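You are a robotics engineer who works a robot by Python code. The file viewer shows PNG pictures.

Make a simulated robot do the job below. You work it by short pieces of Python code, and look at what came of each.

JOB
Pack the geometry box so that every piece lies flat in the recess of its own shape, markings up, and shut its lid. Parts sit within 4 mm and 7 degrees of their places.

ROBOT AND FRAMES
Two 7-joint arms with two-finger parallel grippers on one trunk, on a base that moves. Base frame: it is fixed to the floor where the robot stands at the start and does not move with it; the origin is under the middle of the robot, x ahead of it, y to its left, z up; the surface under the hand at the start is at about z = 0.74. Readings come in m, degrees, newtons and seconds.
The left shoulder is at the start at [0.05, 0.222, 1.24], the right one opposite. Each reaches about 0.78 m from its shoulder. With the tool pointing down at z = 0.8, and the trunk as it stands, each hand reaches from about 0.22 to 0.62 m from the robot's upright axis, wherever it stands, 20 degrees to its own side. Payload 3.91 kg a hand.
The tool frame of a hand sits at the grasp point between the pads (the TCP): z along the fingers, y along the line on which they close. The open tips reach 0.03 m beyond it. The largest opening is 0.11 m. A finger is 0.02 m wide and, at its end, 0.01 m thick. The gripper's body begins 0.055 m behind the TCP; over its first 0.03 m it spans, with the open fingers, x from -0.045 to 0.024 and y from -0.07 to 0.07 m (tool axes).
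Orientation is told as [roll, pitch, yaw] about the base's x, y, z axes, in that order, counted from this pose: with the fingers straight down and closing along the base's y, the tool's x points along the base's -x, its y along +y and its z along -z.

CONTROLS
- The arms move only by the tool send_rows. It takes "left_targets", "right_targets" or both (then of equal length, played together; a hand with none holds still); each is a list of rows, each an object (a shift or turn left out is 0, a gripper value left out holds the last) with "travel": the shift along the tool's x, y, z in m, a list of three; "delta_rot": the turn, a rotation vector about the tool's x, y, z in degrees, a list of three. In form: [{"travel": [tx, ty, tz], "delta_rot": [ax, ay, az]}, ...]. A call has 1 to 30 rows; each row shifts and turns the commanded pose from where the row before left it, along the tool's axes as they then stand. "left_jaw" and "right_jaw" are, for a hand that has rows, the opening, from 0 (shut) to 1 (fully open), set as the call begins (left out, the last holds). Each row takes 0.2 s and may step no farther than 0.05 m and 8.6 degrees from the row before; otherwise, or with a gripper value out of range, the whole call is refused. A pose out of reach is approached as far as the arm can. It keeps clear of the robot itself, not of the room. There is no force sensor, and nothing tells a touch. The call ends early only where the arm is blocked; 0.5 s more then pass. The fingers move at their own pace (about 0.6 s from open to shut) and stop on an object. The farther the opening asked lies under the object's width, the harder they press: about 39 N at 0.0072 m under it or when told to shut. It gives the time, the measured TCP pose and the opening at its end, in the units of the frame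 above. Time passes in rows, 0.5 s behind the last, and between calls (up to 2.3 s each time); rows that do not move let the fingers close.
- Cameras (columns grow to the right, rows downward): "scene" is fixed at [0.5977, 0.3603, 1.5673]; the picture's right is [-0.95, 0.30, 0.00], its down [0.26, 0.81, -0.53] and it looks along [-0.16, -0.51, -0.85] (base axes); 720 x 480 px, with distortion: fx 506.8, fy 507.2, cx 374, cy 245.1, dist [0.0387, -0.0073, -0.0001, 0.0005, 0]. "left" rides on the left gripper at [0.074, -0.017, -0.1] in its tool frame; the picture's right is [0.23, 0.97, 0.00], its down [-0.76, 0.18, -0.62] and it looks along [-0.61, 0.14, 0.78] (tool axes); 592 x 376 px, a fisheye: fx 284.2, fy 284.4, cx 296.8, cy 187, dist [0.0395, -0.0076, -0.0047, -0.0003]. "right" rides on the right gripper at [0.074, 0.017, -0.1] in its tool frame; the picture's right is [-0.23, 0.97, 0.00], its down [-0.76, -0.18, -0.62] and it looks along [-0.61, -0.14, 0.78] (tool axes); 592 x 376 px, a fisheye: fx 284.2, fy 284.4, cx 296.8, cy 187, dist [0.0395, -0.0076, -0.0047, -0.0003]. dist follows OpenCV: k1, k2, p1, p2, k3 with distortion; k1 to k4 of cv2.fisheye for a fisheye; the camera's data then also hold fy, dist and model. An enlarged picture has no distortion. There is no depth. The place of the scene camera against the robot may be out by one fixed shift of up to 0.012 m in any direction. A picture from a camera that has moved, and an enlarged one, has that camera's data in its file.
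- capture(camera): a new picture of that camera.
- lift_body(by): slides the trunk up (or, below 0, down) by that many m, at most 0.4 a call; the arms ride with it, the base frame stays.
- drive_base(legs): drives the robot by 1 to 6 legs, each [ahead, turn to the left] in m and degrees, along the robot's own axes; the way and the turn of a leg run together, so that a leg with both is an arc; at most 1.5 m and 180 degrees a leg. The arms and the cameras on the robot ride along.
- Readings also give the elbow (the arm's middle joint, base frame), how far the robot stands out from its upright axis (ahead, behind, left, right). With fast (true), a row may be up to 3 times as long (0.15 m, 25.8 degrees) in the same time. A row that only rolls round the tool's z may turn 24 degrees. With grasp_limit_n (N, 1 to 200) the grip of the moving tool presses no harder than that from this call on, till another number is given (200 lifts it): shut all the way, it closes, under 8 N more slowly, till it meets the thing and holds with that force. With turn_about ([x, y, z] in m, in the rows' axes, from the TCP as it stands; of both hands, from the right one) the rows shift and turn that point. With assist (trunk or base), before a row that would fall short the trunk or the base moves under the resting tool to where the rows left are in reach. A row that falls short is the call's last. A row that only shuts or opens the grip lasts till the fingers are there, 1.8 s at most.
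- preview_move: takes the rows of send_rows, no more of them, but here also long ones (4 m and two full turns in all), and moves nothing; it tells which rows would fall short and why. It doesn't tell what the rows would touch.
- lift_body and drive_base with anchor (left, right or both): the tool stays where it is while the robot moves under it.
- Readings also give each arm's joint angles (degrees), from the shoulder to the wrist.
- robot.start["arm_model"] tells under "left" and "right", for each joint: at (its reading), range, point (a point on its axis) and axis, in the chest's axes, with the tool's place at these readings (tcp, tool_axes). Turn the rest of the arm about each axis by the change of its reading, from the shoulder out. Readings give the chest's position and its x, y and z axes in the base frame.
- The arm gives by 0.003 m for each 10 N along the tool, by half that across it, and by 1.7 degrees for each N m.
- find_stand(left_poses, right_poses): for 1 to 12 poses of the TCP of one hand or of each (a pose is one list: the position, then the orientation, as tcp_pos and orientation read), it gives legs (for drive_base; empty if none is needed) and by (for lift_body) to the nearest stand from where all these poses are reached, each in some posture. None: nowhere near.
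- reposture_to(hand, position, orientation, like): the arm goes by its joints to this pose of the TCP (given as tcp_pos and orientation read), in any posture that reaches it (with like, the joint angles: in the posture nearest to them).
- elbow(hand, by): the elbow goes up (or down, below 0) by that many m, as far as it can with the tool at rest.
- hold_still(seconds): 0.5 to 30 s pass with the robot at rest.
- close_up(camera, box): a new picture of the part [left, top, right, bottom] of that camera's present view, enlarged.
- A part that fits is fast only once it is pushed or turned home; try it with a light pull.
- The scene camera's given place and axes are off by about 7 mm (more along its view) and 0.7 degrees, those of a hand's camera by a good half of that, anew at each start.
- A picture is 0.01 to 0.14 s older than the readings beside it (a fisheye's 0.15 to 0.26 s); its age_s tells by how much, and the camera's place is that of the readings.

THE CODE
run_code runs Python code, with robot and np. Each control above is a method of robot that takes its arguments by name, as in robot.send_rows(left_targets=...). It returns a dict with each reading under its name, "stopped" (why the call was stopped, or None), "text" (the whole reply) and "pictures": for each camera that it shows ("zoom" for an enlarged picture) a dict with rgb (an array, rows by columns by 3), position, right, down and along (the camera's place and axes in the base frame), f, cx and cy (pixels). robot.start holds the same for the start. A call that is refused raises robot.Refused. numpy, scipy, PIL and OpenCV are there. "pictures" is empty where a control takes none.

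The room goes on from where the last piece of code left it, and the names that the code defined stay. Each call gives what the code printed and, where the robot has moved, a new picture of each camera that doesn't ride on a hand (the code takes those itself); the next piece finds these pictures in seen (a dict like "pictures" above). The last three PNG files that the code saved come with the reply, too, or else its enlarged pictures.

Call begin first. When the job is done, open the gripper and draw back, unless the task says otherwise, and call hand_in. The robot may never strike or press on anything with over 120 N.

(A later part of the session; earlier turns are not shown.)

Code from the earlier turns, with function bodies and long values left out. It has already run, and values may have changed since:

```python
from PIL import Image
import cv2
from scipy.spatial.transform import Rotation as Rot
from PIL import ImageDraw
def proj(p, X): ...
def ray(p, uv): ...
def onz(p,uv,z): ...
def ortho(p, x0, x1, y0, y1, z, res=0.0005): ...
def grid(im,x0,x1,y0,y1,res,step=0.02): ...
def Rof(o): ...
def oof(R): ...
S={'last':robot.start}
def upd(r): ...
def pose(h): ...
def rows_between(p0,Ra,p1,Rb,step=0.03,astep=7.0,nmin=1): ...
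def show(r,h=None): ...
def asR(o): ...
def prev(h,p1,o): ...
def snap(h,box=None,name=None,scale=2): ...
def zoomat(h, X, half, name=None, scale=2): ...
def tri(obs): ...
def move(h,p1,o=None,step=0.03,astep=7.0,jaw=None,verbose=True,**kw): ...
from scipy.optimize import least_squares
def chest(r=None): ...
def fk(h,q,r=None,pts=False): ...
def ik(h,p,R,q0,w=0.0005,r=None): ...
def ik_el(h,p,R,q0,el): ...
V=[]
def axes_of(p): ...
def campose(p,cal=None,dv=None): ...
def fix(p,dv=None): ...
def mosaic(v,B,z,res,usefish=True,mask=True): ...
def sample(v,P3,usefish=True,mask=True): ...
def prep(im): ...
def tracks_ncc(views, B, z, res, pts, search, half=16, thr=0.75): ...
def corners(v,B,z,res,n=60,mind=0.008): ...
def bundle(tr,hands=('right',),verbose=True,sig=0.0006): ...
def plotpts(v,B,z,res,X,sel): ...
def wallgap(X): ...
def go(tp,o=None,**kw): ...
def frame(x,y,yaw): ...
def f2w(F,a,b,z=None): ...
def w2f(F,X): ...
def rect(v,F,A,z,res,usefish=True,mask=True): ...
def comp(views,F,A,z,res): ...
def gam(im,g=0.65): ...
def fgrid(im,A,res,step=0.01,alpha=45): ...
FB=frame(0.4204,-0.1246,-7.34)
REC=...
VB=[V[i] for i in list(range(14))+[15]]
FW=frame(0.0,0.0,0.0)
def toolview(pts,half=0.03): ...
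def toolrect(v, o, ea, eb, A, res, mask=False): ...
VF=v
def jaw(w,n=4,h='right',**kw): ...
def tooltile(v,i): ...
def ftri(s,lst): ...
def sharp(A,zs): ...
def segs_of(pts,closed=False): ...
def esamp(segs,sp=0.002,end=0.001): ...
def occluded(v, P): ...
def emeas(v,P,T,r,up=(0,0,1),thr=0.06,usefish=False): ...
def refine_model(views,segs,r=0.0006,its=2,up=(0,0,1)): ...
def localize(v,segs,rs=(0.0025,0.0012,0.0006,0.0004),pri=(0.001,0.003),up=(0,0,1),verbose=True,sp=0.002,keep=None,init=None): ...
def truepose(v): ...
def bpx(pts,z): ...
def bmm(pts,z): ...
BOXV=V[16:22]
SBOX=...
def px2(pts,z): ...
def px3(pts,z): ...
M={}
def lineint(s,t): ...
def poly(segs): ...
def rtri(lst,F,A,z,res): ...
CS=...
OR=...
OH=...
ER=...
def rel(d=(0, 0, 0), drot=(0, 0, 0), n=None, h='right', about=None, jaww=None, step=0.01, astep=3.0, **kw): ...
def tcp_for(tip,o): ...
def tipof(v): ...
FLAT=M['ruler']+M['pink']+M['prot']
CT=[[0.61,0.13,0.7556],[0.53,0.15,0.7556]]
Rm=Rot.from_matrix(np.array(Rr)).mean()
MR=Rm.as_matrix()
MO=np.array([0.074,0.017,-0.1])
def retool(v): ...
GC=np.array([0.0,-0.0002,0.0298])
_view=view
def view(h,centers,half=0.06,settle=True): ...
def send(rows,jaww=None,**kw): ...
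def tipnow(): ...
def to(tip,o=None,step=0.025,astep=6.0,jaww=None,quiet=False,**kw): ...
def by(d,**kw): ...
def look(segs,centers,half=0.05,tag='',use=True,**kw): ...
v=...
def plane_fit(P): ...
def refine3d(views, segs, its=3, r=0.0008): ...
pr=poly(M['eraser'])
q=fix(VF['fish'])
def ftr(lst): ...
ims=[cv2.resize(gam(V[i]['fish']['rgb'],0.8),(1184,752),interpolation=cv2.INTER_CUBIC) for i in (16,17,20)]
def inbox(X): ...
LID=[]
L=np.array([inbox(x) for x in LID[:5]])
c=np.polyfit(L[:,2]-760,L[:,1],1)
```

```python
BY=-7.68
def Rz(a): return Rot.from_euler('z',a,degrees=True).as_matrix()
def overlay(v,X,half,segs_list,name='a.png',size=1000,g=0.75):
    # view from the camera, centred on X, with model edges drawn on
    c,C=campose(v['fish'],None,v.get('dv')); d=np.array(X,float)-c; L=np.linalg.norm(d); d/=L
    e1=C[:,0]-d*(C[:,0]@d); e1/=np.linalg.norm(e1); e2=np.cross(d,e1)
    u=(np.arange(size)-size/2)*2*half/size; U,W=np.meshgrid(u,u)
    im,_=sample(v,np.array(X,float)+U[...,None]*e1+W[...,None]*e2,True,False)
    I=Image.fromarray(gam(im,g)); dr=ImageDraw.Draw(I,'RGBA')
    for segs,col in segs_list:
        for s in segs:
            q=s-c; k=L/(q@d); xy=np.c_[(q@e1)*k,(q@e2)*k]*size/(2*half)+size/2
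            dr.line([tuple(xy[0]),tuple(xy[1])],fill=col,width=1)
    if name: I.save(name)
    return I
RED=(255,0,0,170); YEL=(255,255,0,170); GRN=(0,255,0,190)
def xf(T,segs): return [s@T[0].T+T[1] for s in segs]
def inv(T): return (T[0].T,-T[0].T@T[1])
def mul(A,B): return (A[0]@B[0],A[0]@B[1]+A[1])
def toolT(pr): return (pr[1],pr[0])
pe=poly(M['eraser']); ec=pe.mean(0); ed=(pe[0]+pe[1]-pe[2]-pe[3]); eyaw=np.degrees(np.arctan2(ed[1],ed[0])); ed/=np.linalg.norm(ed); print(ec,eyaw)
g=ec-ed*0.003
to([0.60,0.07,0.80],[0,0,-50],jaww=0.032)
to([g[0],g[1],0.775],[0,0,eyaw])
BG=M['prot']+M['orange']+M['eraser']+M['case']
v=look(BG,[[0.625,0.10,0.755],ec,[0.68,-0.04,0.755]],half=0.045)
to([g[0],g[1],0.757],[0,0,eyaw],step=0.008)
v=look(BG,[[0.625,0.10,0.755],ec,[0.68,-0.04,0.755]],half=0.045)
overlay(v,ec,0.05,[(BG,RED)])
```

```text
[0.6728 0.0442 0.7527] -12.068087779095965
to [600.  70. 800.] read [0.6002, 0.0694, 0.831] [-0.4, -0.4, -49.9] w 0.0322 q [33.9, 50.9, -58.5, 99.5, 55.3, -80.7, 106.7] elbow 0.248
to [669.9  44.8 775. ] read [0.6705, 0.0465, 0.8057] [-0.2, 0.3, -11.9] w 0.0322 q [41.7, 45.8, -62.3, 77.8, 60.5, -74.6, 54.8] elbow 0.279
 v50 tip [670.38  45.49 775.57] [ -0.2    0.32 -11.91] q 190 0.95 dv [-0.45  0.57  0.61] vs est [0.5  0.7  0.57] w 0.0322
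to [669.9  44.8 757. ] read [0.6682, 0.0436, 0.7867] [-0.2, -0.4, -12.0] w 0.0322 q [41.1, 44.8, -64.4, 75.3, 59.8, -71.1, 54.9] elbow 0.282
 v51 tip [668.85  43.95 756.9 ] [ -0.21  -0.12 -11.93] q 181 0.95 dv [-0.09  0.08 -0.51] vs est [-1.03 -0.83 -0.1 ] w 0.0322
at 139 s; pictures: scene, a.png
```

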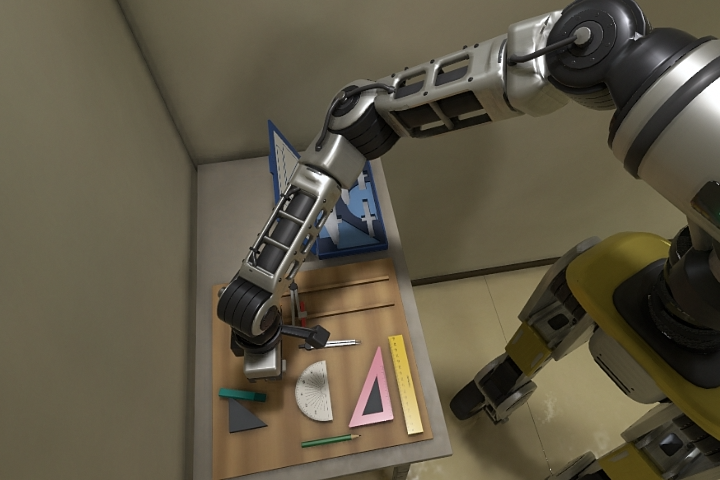

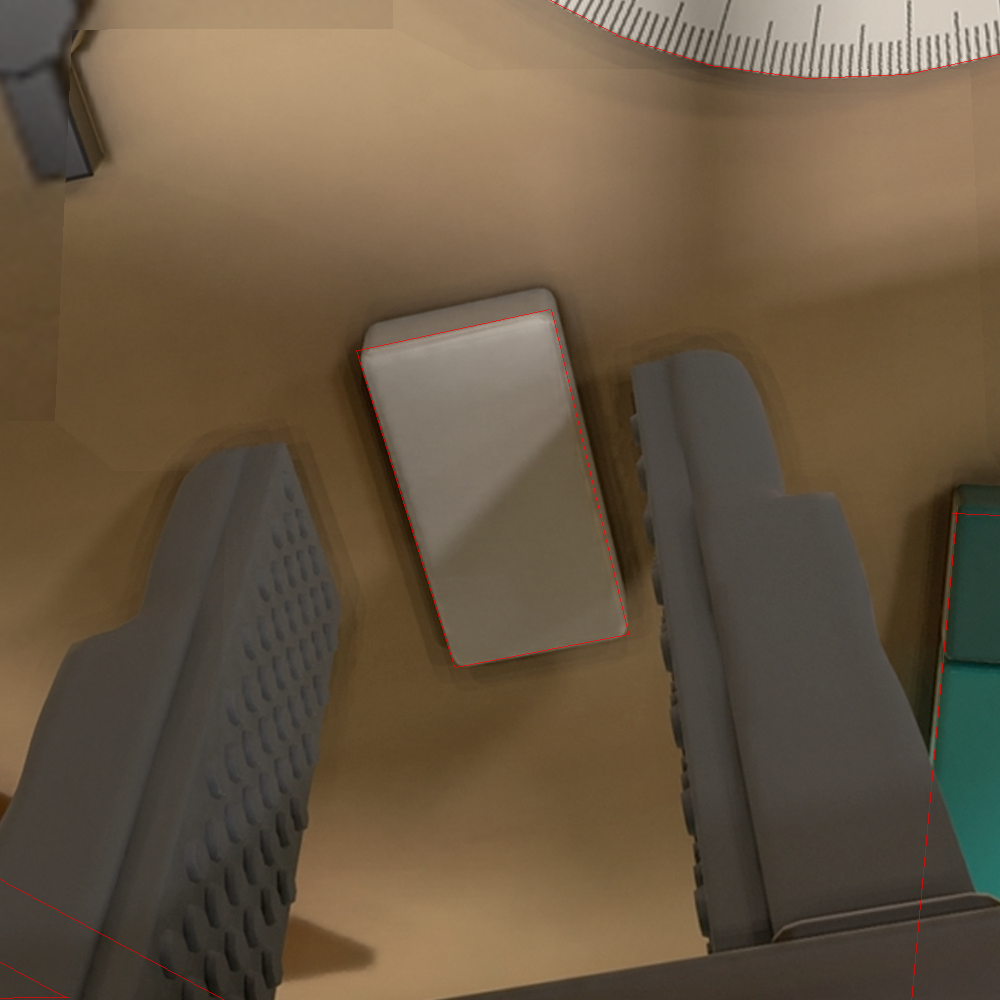

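```python
Z0=[{'travel':[0,0,0]}]
def grip(N=10,n=6):
    r=send(Z0*n,jaww=0.0,grasp_limit_n=N); print('grip',r['right_grip_width']); return r['right_grip_width']
def opento(w,n=4):
    r=send(Z0*n,jaww=w); print('open',r['right_grip_width']); return r['right_grip_width']
to([g[0],g[1],0.7493],[0,0,eyaw],step=0.004)
CE=[[0.625,0.10,0.755],ec,[0.68,-0.04,0.755]]
v=look(BG,CE,half=0.045)
grip(10)
v=look(M['prot']+M['orange']+M['case'],CE,half=0.045)
I1=overlay(v,ec,0.035,[(BG,RED)],None,700)
vg=v; HOLD=inv(toolT(truepose(v)))     # model -> tool
by([0,0,0.02],step=0.007)
v=view('right',[tipnow()[0]],half=0.04); v['dv']=np.zeros(6); print(v['w'])
Tm=mul(toolT(truepose(v)),HOLD)
I2=overlay(v,Tm[0]@ec+Tm[1],0.035,[(xf(Tm,M['eraser']),RED)],None,700)
Image.fromarray(np.hstack([I1,I2])).save('a.png')
```

```text
to [669.9  44.8 749.3] read [0.6694, 0.0447, 0.7787] [0.2, -0.5, -12.4] w 0.0322 q [40.6, 44.0, -64.2, 73.6, 59.8, -69.8, 54.3] elbow 0.282
 v52 tip [670.31  44.44 748.99] [  0.3   -0.13 -12.42] q 183 0.92 dv [-0.52 -0.5  -0.3 ] vs est [ 0.43 -0.35 -0.31] w 0.0322
grip 0.0183
 v53 tip [670.32  44.5  749.02] [  0.33  -0.17 -12.4 ] q 154 0.95 dv [-0.44 -0.55 -0.17] vs est [0.01 0.06 0.04] w 0.0183
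to [670.3  44.5 769. ] read [0.6698, 0.0453, 0.8013] [0.2, -0.5, -12.5] w 0.0183 q [41.5, 46.1, -63.4, 77.7, 60.4, -72.6, 55.7] elbow 0.275
0.0183
at 144 s; pictures: scene, a.png
```

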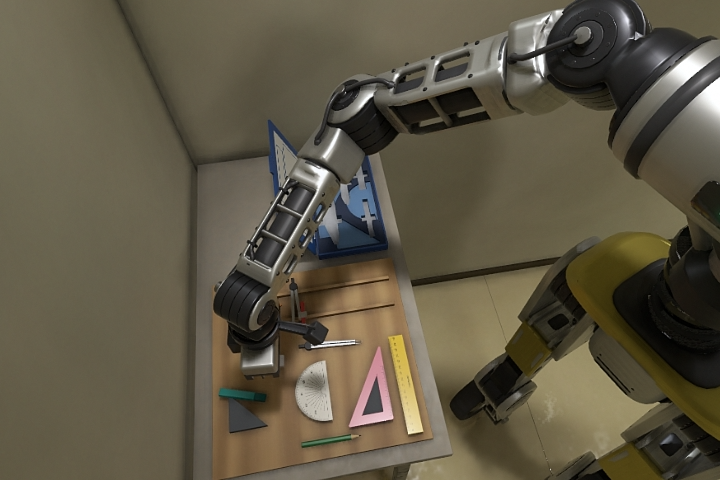

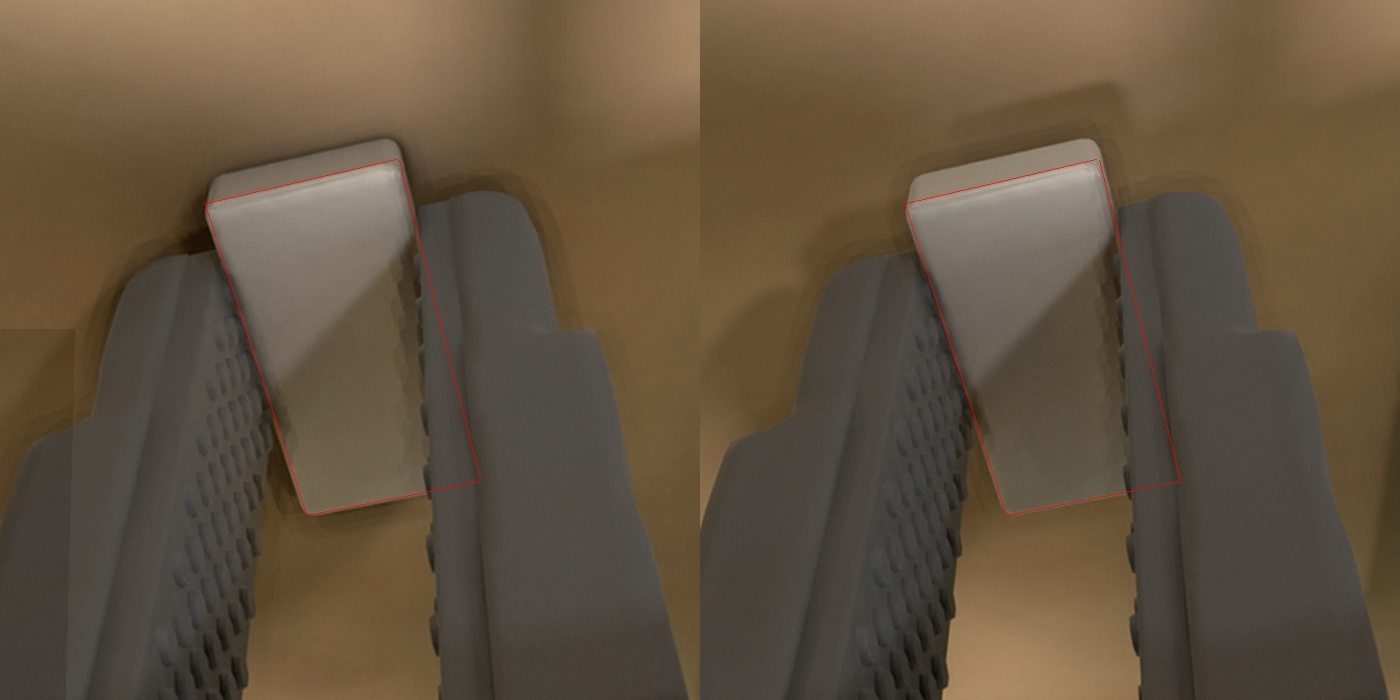

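```python
def gpts(w):
    P=[]
    for x in (-0.010,0.010):
        for s in (1,-1):
            for z,th in ((0.03,0.010),(0.0,0.016),(-0.03,0.018),(-0.055,0.018)): P.append([x,s*(w/2+th),z])
    for x in (-0.045,0.024):
        for y in np.linspace(-0.06,0.06,5):
            for z in np.linspace(-0.055,-0.135,9): P.append([x,y,z])
    for x in (0.06,0.10):
        for y in (-0.003,0.04):
            for z in (-0.085,-0.135): P.append([x,y,z])
    for a in np.radians(np.arange(0,360,30)): P.append([0.055*np.cos(a),0.055*np.sin(a),-0.15])
    return np.array(P)
FBt=frame(*f2w(FB,0.0005,0.0),BY)   # true box frame
def clear(p,R,w):
    X=p+gpts(w)@R.T; ab=w2f(FBt,X); a,b,z=ab[:,0],ab[:,1],X[:,2]
    s,c=np.sin(np.radians(20.9)),np.cos(np.radians(20.9))
    u=(a-0.1326)*s+(z-0.76)*c; n=-(a-0.1326)*c+(z-0.76)*s    # along the lid, in front of it
    d=np.sqrt(np.maximum(0,np.maximum(-u,u-0.143))**2+np.maximum(0,np.maximum(-0.005-b,b-0.236))**2+np.maximum(0,np.maximum(n,-0.008-n))**2)
    return dict(lid=round(d.min()*1000,1),side=round((0.283-b).min()*1000),back=round(min(wallgap(x)[1] for x in X)*1000))
def pathclear(tip,o,w):
    p0,Ra=S['est']; Rb=asR(o); p1=np.array(tip)-Rb@GC; rv=Rot.from_matrix(Ra.T@Rb).as_rotvec(); out=[clear(p0+(p1-p0)*t,Ra@Rot.from_rotvec(rv*t).as_matrix(),w) for t in np.linspace(0,1,25)]
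    return {k:min(c[k] for c in out) for k in out[0]}
def safe(tip,o,minlid=4,**kw):
    c=pathclear(tip,o,max(S['last']['right_grip_width'],kw.get('jaww') or 0)); print('clear',c)
    if c['lid']<minlid or c['side']<8 or c['back']<8: raise RuntimeError('too near')
    return to(tip,o,**kw)
def Rlean(yaw,lean=0.0):   # top of the tool leans towards the box's front by 'lean' degrees
    return Rot.from_rotvec(np.r_[FBt[2],0]*np.radians(lean)).as_matrix()@Rof([0,0,yaw])
print(Rlean(-97.68,5)[:,2])
def rec_center(k):
    p=np.array(REC[k]).mean(0); return f2w(FB,p[1]/1000,p[0]/1000)
rc=rec_center('eraser')
# eraser in the tool: centre's x along the tool, y centred
eh=HOLD[0]@ec+HOLD[1]; print('in hand',eh*1000)
Rp=Rlean(BY-90,2.0)
def tip_for(center_xy,hand_pt,R,ztip):
    d=R@(np.array(hand_pt)-GC); return np.r_[np.array(center_xy)-d[:2],ztip]
tp=tip_for(rc,[eh[0],GC[1],eh[2]+0.003],Rp,0.7565); print(tp,inbox(tp),clear(tp-Rp@GC,Rp,0.022))
safe([0.60,0.0,0.82],[0,0,-30]); safe([0.49,-0.10,0.82],[0,0,-80]); safe(f2w(FB,0.075,0.17,0.81),Rp)
safe(tp+[0,0,0.015],Rp,step=0.015)
CB=[tp,f2w(FB,0.06,0.13,0.755),f2w(FB,0.10,0.11,0.755)]
v=look(SBOX,CB,half=0.045)
Tm=mul(toolT(truepose(v)),HOLD)
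overlay(v,tp,0.045,[(SBOX,YEL),(xf(Tm,M['eraser']),RED)])
```

```text
[ 0.0864 -0.0116 -0.9962]
in hand [-2.5221  0.0193 26.1183]
[ 0.4964 -0.3198  0.7565] [183.9 100.3 756.5] {'lid': np.float64(6.0), 'side': 45, 'back': 198}
clear {'lid': np.float64(71.1), 'side': 358, 'back': 76}
to [600.   0. 820.] read [0.5994, 0.001, 0.852] [0.0, -0.1, -29.7] w 0.0183 q [32.8, 64.0, -58.1, 103.1, 62.7, -74.7, 80.8] elbow 0.198
clear {'lid': np.float64(43.6), 'side': 256, 'back': 130}
to [ 490. -100.  820.] read [0.488, -0.0994, 0.8503] [0.3, -0.3, -80.0] w 0.0183 q [12.5, 91.5, -59.8, 119.4, 63.0, -49.3, 133.7] elbow 0.133
clear {'lid': np.float64(47.8), 'side': 58, 'back': 219}
to [ 473.1 -302.8  810. ] read [0.4703, -0.3027, 0.8388] [2.2, -0.3, -97.5] w 0.0183 q [11.1, 101.7, -76.7, 90.5, 114.4, -24.6, 88.4] elbow 0.131
clear {'lid': np.float64(11.3), 'side': 45, 'back': 198}
to [ 496.4 -319.8  771.5] read [0.494, -0.3185, 0.8041] [2.2, -0.4, -97.5] w 0.0183 q [12.4, 92.2, -75.1, 77.5, 116.3, -28.6, 83.1] elbow 0.131
 v55 tip [ 495.14 -317.34  774.05] [  2.33  -0.4  -97.46] q 437 0.75 dv [-1.01  0.77  0.12] vs est [-1.21  2.43  2.55] w 0.0183
at 151 s; pictures: scene, a.png
```

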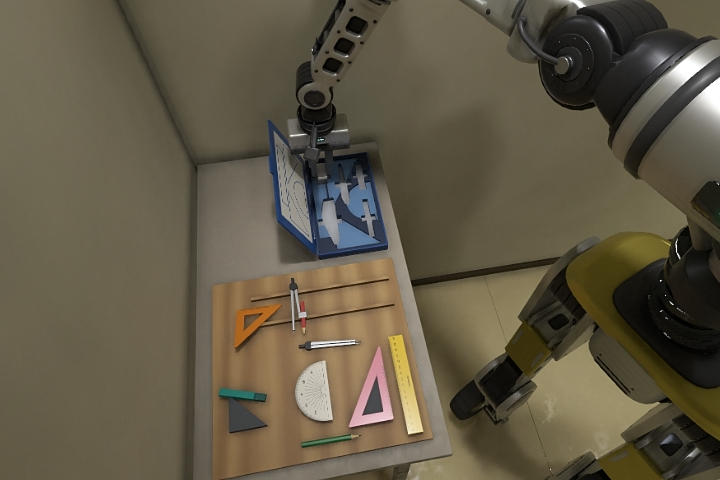

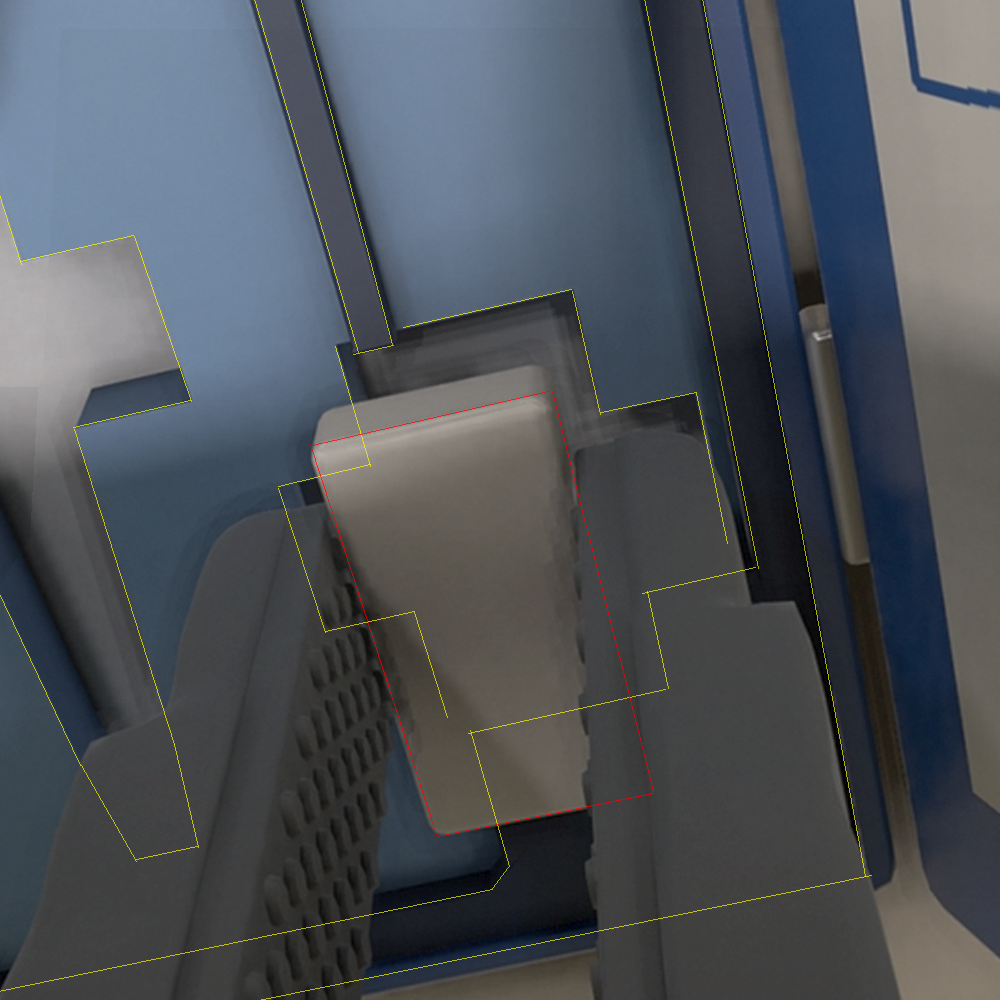

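```python
def servo(tp,Rt,segs,centers,tol=0.0003,atol=0.25,n=5,half=0.045,gain=1.0,**kw):
    for i in range(n):
        t,R=tipnow()
        if i: Rg=Rot.from_rotvec(Rot.from_matrix(Rt@R.T).as_rotvec()*gain).as_matrix()@R; to(t+(tp-t)*gain,Rg,step=0.005,quiet=True)
        else: to(tp,Rt,step=0.005,quiet=True)
        v=look(segs,centers,half=half,**kw); t,R=tipnow(); e=t-tp; ea=np.degrees(Rot.from_matrix(R@Rt.T).as_rotvec())
        print('    err mm',np.round(e*1000,2),'deg',np.round(ea,2))
        if np.linalg.norm(e[:2])<tol and abs(e[2])<max(tol,0.0004) and abs(ea[2])<atol: break
    return v
v=servo(tp+[0,0,0.0055],Rp,SBOX,CB,tol=0.0004,atol=0.5)
v=servo(tp,Rp,SBOX,CB,tol=0.0005,atol=0.6,n=2)
Tm=mul(toolT(truepose(v)),HOLD)
overlay(v,tp,0.035,[(SBOX,YEL),(xf(Tm,M['eraser']),RED)])
```

```text
v56 tip [ 496.61 -320.38  761.33] [  1.82   0.19 -97.93] q 442 0.73 dv [-0.78  0.89  0.74] vs est [ 0.26 -0.61 -0.67] w 0.0183
    err mm [ 0.26 -0.61 -0.67] deg [ 0.21  0.16 -0.25]
 v57 tip [ 496.47 -320.62  762.46] [  1.83   0.17 -97.97] q 440 0.76 dv [-0.98  1.82 -0.28] vs est [ 0.12 -0.85  0.46] w 0.0183
    err mm [ 0.12 -0.85  0.46] deg [ 0.19  0.15 -0.29]
 v58 tip [ 496.73 -319.52  762.4 ] [  2.36   0.09 -97.46] q 440 0.77 dv [-1.12 -0.38  0.12] vs est [0.37 0.25 0.4 ] w 0.0183
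    err mm [0.37 0.25 0.4 ] deg [ 0.05 -0.37  0.22]
 v59 tip [ 495.49 -320.31  761.32] [  1.72  -0.29 -97.47] q 444 0.76 dv [0.3  0.07 2.55] vs est [-0.86 -0.54 -0.68] w 0.0183
    err mm [-0.86 -0.54 -0.68] deg [-0.25  0.31  0.2 ]
 v60 tip [ 496.76 -319.62  762.42] [  2.34   0.1  -97.97] q 438 0.78 dv [0.33 1.78 0.73] vs est [0.41 0.15 0.42] w 0.0183
    err mm [0.41 0.15 0.42] deg [ 0.05 -0.35 -0.29]
 v61 tip [ 496.19 -319.64  756.62] [  1.68   0.28 -97.47] q 438 0.73 dv [0.05 1.09 0.96] vs est [-0.16  0.13  0.12] w 0.0183
    err mm [-0.16  0.13  0.12] deg [0.32 0.28 0.21]
at 158 s; pictures: scene, a.png
```

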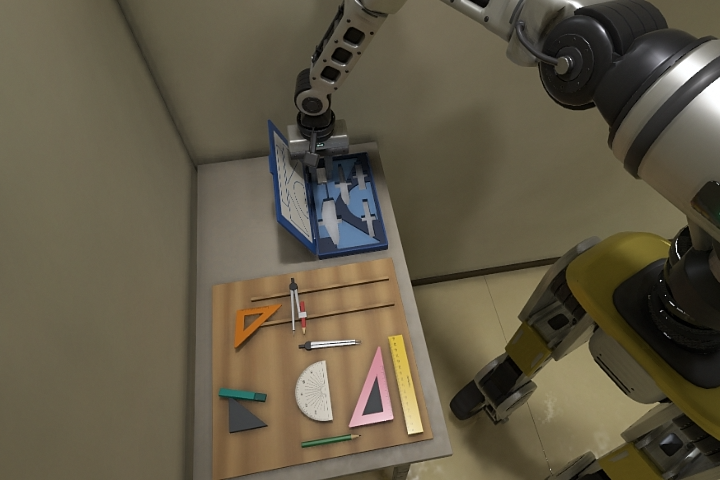

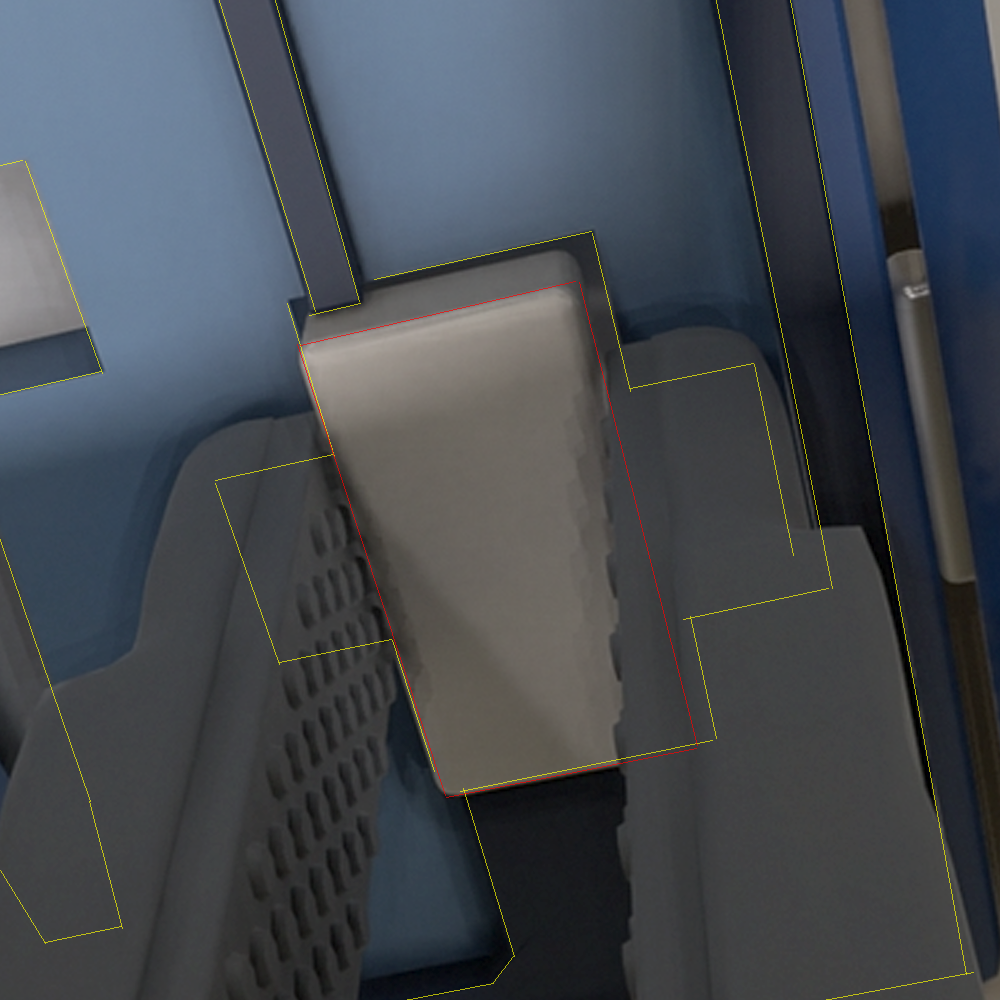

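```python
opento(0.0215)
by([0,0,0.012],step=0.006)
by([-0.02,0.01,0.02],jaww=0.05)
v=look(SBOX,CB,half=0.045)
overlay(v,np.r_[rc,0.755],0.04,[])
```

```text
open 0.0212
to [ 496.2 -319.6  768.6] read [0.4958, -0.32, 0.7978] [1.9, 0.2, -97.4] w 0.0212 q [12.4, 90.8, -74.7, 75.1, 118.3, -29.8, 80.6] elbow 0.131
to [ 476.2 -309.6  788.6] read [0.4737, -0.3095, 0.8179] [2.0, 0.1, -97.3] w 0.0503 q [10.7, 96.9, -76.4, 84.4, 117.5, -25.5, 83.9] elbow 0.129
 v62 tip [ 475.73 -309.63  788.05] [  1.85   0.42 -97.54] q 473 0.78 dv [-0.8   0.58  0.26] vs est [-0.46  0.01 -0.57] w 0.0503
at 161 s; pictures: scene, a.png
```

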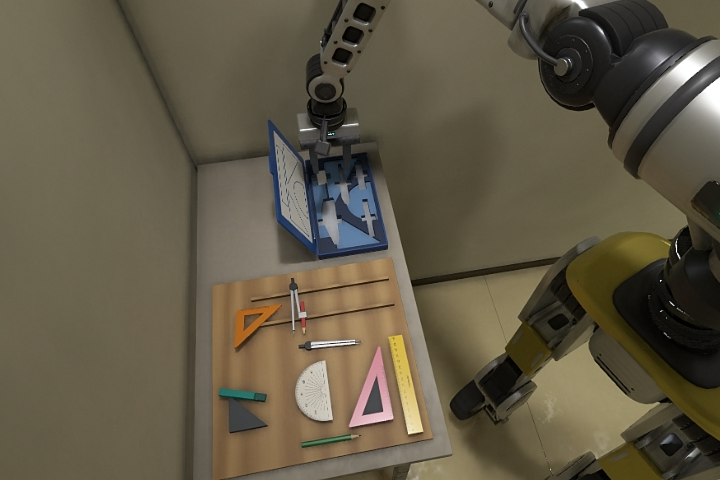

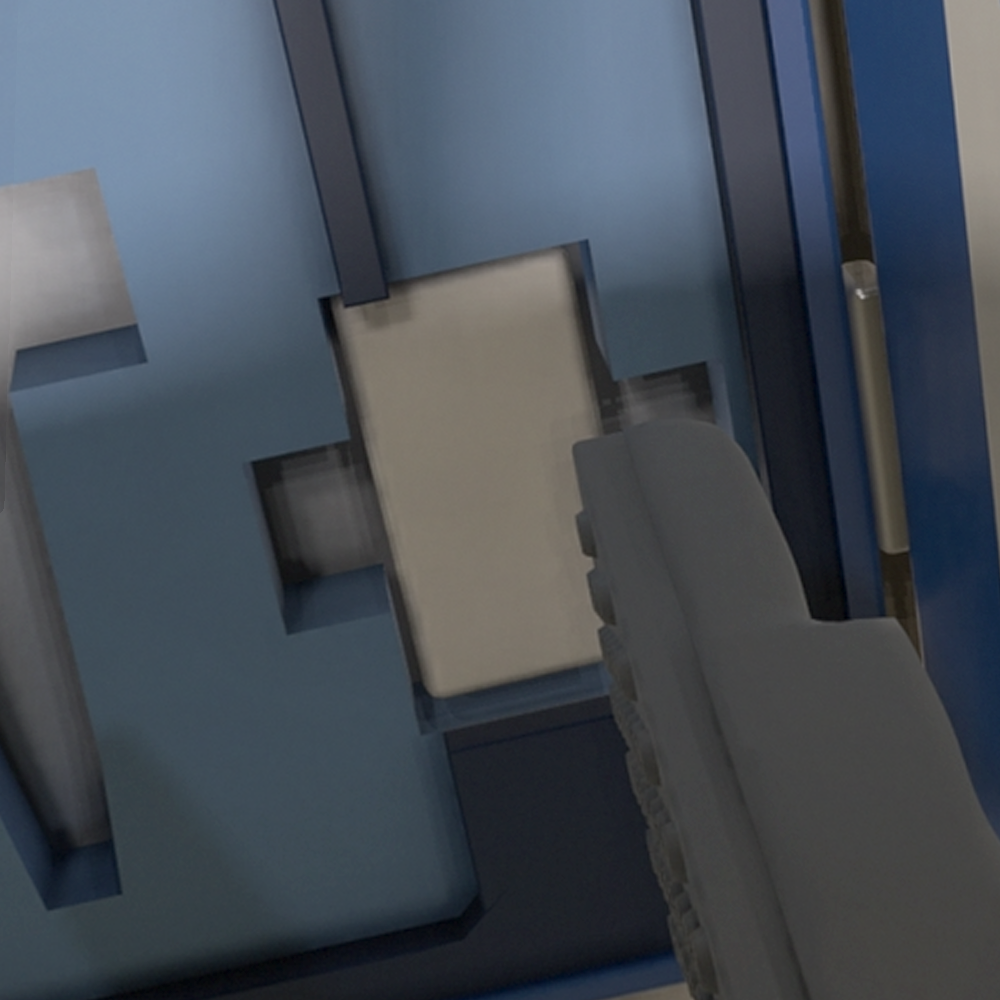

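```python
dl=[px3(p,0.752) for p in ([(228,590),(138,1037)],[(297,604),(181,1046)])]
segs=[np.array(s) for s in dl]+[np.array(px3(p,0.752)) for p in ([(138,1037),(154,1040)],[(165,1042),(181,1046)])]
M['divider'],PD=refine3d(VB,segs,r=0.0005); print(np.array(M['divider'])*1000)
A2=(0.51,0.645,-0.06,0.12); f=lambda l: rtri(l,FW,A2,0.755,0.00015)
print('divider needles, handle')
DN=[f([(5,(72,824)),(15,(59,829))]),f([(5,(98,830)),(15,(85,834))])]
DH=[f([(5,(231,134)),(12,(226,114))]),f([(5,(263,142)),(12,(260,122))])]
print('compass')
CN=f([(5,(360,95)),(12,(360,101))]); 
CB4=[f([(5,(567,179)),(12,(574,213))]),f([(5,(643,187)),(12,(650,221))]),f([(5,(631,283)),(12,(638,320))]),f([(5,(554,274)),(12,(563,312))])]
CR=[f([(5,(441,191)),(12,(445,221))]),f([(5,(433,233)),(12,(440,263))]),f([(5,(770,248)),(12,(778,280))])]
CL=[f([(5,(444,89)),(12,(449,110))]),f([(5,(439,110)),(12,(445,132))])]
CT_=f([(5,(355,202)),(12,(360,226))])
A3=(0.585,0.645,-0.02,0.12)
ims=[np.array(fgrid(gam(rect(V[i],FW,A3,0.760,0.00012)[0],0.8),A3,0.00012)) for i in (0,5,13)]
Image.fromarray(np.vstack(ims)).save('a.png')
A4=(0.555,0.665,-0.205,-0.165)
ims=[np.array(fgrid(gam(rect(V[i],FW,A4,0.7495,0.00012)[0],0.8),A4,0.00012)) for i in (1,2,3,5,6)]
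Image.fromarray(np.hstack(ims)).save('b.png')
```

```text
res 0.051084649652560765 n 1460 plane [ 0.0007 -0.0037  0.752 ]
[[[605.5394  33.2193 752.2546]
  [534.0711  47.8762 752.1534]]

 [[603.3911  22.5984 752.2922]
  [532.7032  41.2809 752.1768]]

 [[534.1368  47.9093 752.1534]
  [533.6568  45.3493 752.1625]]

 [[533.2193  43.6152 752.1685]
  [532.5793  41.0552 752.1775]]]
divider needles, handle
[521.8  49.1 749.1] [0.16, 0.16]
[520.9  45.1 749.1] [0.08, 0.08]
[627.   25.  751.2] [0.11, 0.11]
[625.8  20.  751.2] [0.04, 0.04]
compass
[630.1   6.3 756.1] [0.08, 0.08]
[614.9 -23.  761.1] [0.0, 0.0]
[613.7 -34.  761.1] [0.01, 0.01]
[599.5 -32.1 761.5] [0.04, 0.04]
[600.8 -20.9 761.8] [0.09, 0.09]
[613.5  -4.7 760.3] [0.12, 0.12]
[607.4  -3.7 760.4] [0.09, 0.09]
[605.  -52.8 760.7] [0.06, 0.06]
[629.4  -5.7 758.9] [0.06, 0.06]
[626.2  -4.9 759.1] [0.12, 0.12]
[612.5   7.6 759.4] [0.04, 0.04]
at 161 s; pictures: a.png, b.png
```

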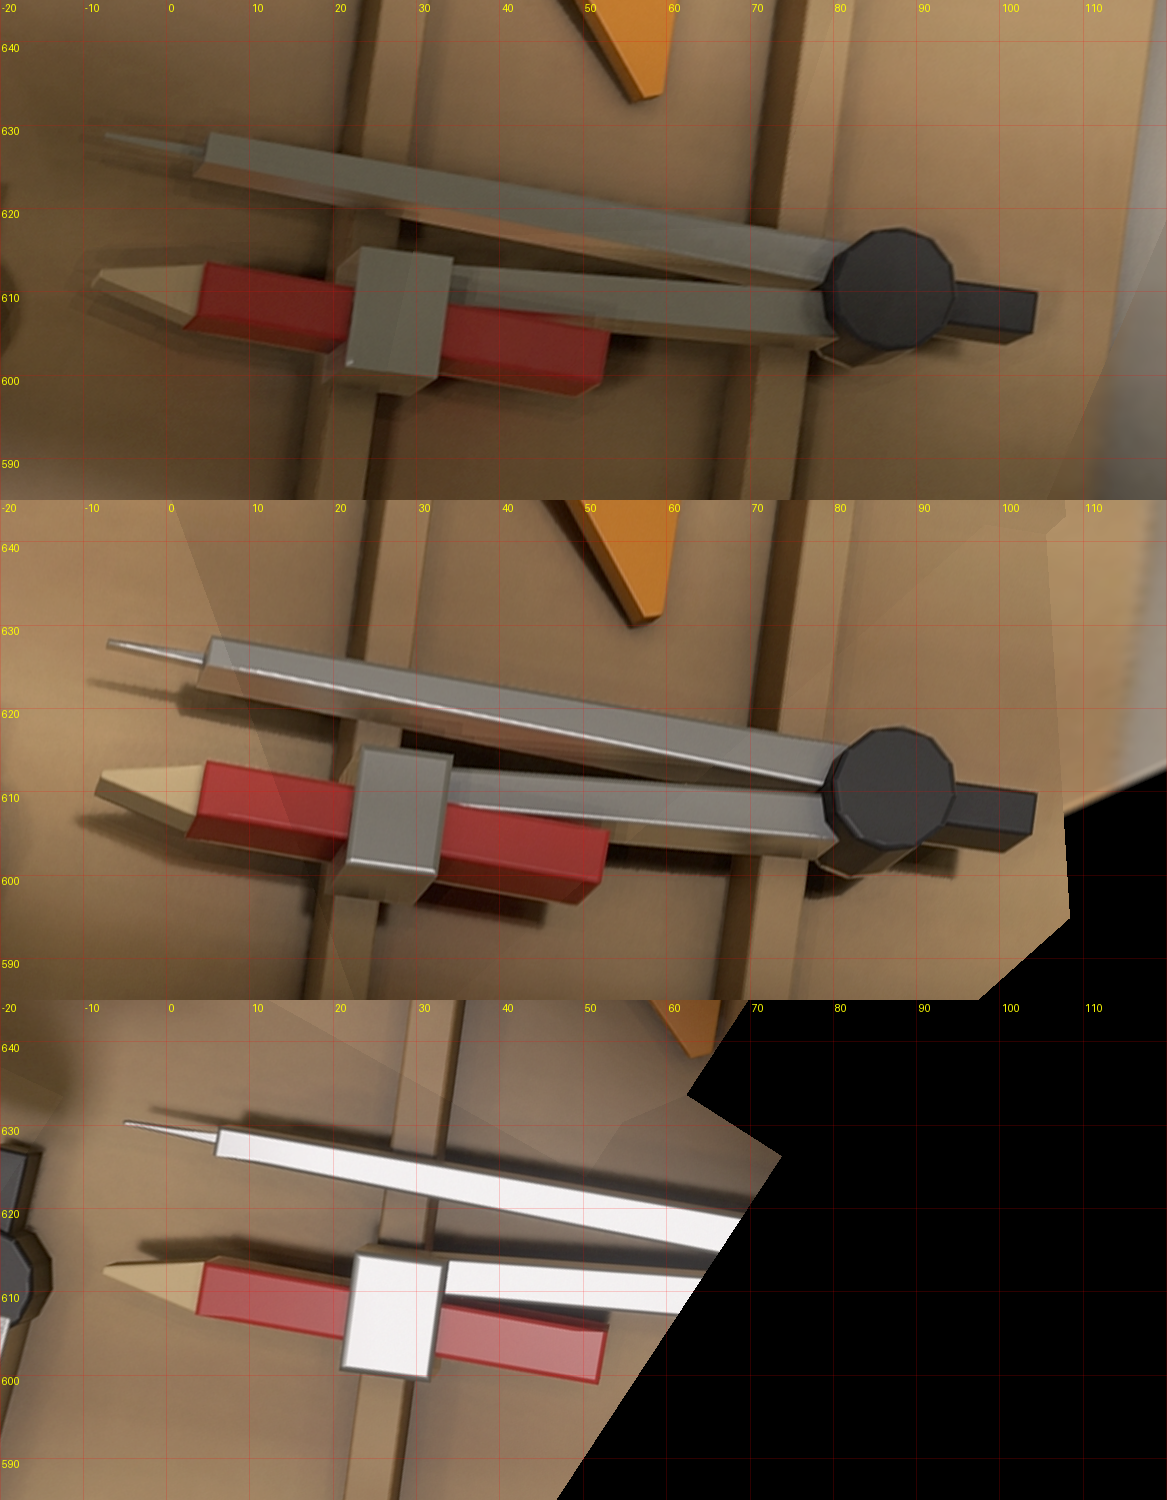

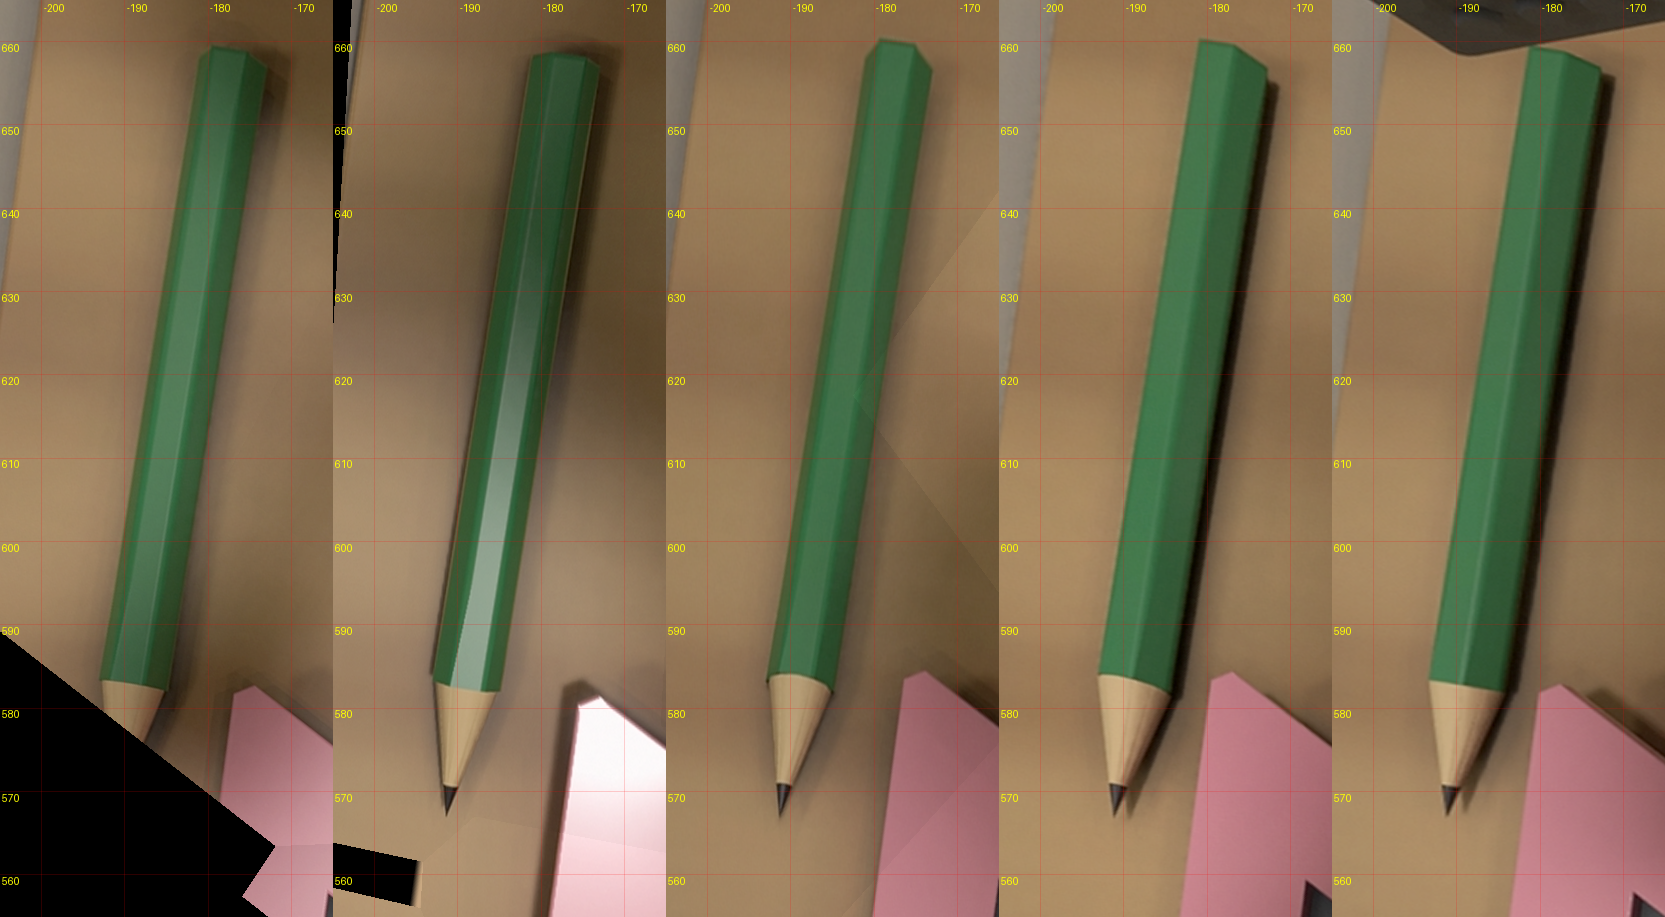

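```python
CJ=[[0.475,0.10,0.755],[0.485,0.18,0.755],[0.53,0.14,0.755],[0.62,0.10,0.755],[0.45,-0.17,0.757],[0.51,-0.19,0.757],[0.46,-0.245,0.757],[0.45,-0.32,0.757]]
VJ2=[]
safe(f2w(FB,0.06,0.15,0.84),[0,0,-97],jaww=0.0)
for tp,o in [([0.47,-0.14,0.86],[0,0,-7]),([0.48,-0.05,0.90],[0,0,-7]),([0.50,0.03,0.86],[0,0,-7]),([0.50,-0.05,0.82],[0,0,-7])]:
    safe(tp,o); v=view('right',CJ,half=0.055); VJ2.append(v); print(v['id'],len(v['tiles']))
    a=localize(v,FLAT).copy(); b=localize(v,SBOX).copy(); v['dA']=a; v['dB']=b
Image.fromarray(v['fish']['rgb']).save('a.png')
```

```text
clear {'lid': np.float64(27.3), 'side': 51, 'back': 220}
to [ 460.7 -281.   840. ] read [0.462, -0.2806, 0.869] [0.2, -0.5, -97.1] w 0.0356 q [11.9, 107.5, -75.3, 99.0, 108.8, -27.5, 95.6] elbow 0.132
clear {'lid': np.float64(63.9), 'side': 78, 'back': 224}
to [ 470. -140.  860.] read [0.4706, -0.1381, 0.8874] [-0.7, -0.1, -6.9] w 0.0 q [7.8, 105.4, -59.4, 123.3, 71.5, -39.8, 54.6] elbow 0.138
63 8
loc 63 n 445 of 518 inl 0.73 dp [-0.68  0.41  0.6 ] dr [-0.2   0.15  0.04] sd [0.1  0.08 0.18]
loc 63 n 953 of 1174 inl 0.86 dp [-0.98 -0.4  -0.22] dr [-0.17  0.04  0.01] sd [0.06 0.06 0.09]
clear {'lid': np.float64(101.1), 'side': 214, 'back': 250}
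to [480. -50. 900.] read [0.48, -0.0484, 0.9258] [-0.6, -0.1, -7.1] w 0.0 q [12.6, 95.8, -47.1, 134.3, 68.1, -62.5, 69.0] elbow 0.134
64 8
loc 64 n 518 of 518 inl 0.98 dp [ 0.47 -0.5  -0.04] dr [-0.03  0.01 -0.  ] sd [0.09 0.1  0.17]
loc 64 n 1071 of 1174 inl 0.85 dp [ 0.22 -1.2  -0.59] dr [-0.17  0.02 -0.05] sd [0.07 0.04 0.1 ]
clear {'lid': np.float64(124.6), 'side': 305, 'back': 243}
to [500.  30. 860.] read [0.5009, 0.0316, 0.8858] [-0.6, 0.0, -7.1] w 0.0 q [18.9, 68.7, -49.8, 127.7, 55.5, -81.7, 75.1] elbow 0.173
65 8
loc 65 n 504 of 518 inl 1.00 dp [ 1.04  0.11 -0.05] dr [-0.05  0.05  0.02] sd [0.06 0.12 0.13]
loc 65 n 972 of 1174 inl 0.82 dp [ 0.81 -1.22 -0.01] dr [-0.12  0.08 -0.02] sd [0.07 0.04 0.1 ]
clear {'lid': np.float64(71.8), 'side': 307, 'back': 232}
to [500. -50. 820.] read [0.4993, -0.05, 0.8464] [-0.5, -0.1, -7.1] w 0.0 q [9.6, 81.3, -50.9, 120.5, 58.0, -61.5, 65.7] elbow 0.142
66 8
loc 66 n 477 of 518 inl 1.00 dp [0.74 0.11 0.11] dr [-0.15  0.15  0.04] sd [0.06 0.06 0.15]
loc 66 n 978 of 1174 inl 0.87 dp [ 0.31 -0.68  0.4 ] dr [-0.14  0.1  -0.01] sd [0.05 0.03 0.07]
at 172 s; pictures: scene, a.png
```

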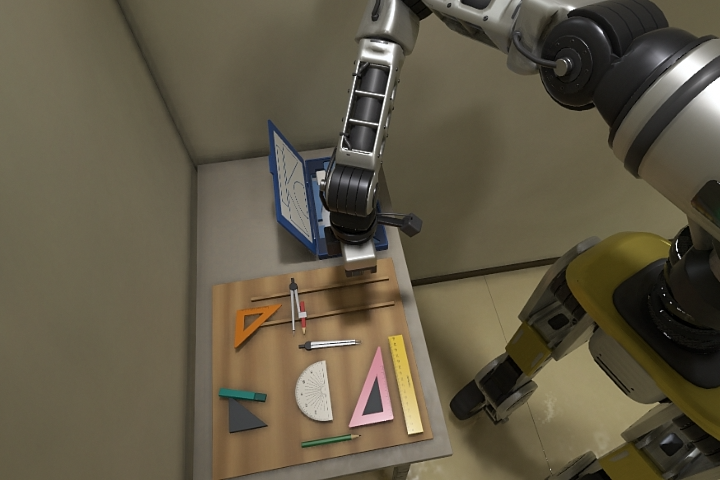

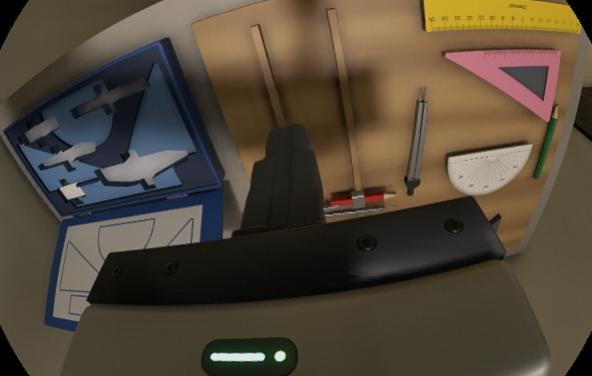

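```python
def edge_obs(v,segs,r=0.0004):
    P,T,I,U=esamp(segs,0.003); s,ok,N,g=emeas(v,P,T,r); c,C=campose(v['fish'],None,v['dv']); return P[ok],T[ok],((P+s[:,None]*N-c)@C)[ok]
JV=BOXV+V[55:63]+VJ2; OB=[]
for v in JV:
    o={}
    if 'dA' in v:
        v['dv']=v['dA'].copy(); o['A']=edge_obs(v,FLAT); v['dv']=v['dB'].copy()
    o['B']=edge_obs(v,SBOX); OB.append(o)
bc=f2w(FB,0.064,0.115,0.757); SA=160/159.8; ac=np.array([0.55,0.13,0.7557])
def simT(x,P): return bc+(1+x[0])*(P-bc)@Rot.from_rotvec(x[4:7]).as_matrix().T+x[1:4]
def fj(x):
    out=[]
    for i,(v,o) in enumerate(zip(JV,OB)):
        dv=x[7+6*i:13+6*i]; c,C=campose(v['fish'],None,dv)
        for k,(P,T,D) in o.items():
            if k=='B': P=simT(x,P); T=T@Rot.from_rotvec(x[4:7]).as_matrix().T
            n=np.cross(D@C.T,T); n/=np.linalg.norm(n,axis=1,keepdims=True); e=np.sum(n*(P-c),1)/0.0001
            out.append(np.sign(e)*np.sqrt(np.log1p(e*e))*0.6)
        out.append(dv/np.array([0.00065]*3+[0.0017]*3))
    return np.concatenate(out)
x0=np.r_[np.zeros(7),np.concatenate([v['dv'] for v in JV])]
so=least_squares(fj,x0,x_scale=1e-3,max_nfev=30); x=so.x; sd=np.sqrt(np.diag(np.linalg.inv(so.jac.T@so.jac)))
print('scale',x[0],sd[0],'t',x[1:4]*1000,'rot',np.degrees(x[4:7]))
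print(np.round(x[7:].reshape(-1,6)[:,:3]*1000,2))
XS=x[:7].copy(); XJ=x.copy()
```

```text
scale 0.00568817063532367 0.0005368194974407476 t [ 0.6116 -0.291  -1.3243] rot [ 0.027  -0.0177  0.0182]
[[ 0.44 -0.13  0.3 ]
 [ 1.09 -0.1  -0.52]
 [ 0.13 -0.35  0.13]
 [ 0.21  0.07 -0.07]
 [-0.39  0.37 -0.1 ]
 [ 0.88 -0.74 -0.03]
 [-0.09  0.46 -0.38]
 [ 0.14  0.54  0.13]
 [-0.07  1.49 -0.8 ]
 [-0.18 -0.66 -0.41]
 [ 1.22 -0.23  1.99]
 [ 1.27  1.45  0.12]
 [ 0.96  0.87  0.55]
 [ 0.    0.36 -0.13]
 [-0.72  0.07  0.07]
 [ 0.43 -0.39  0.14]
 [ 1.03  0.2   0.09]
 [ 0.56  0.22  0.01]]
at 172 s; pictures: none, as the robot has not moved
```

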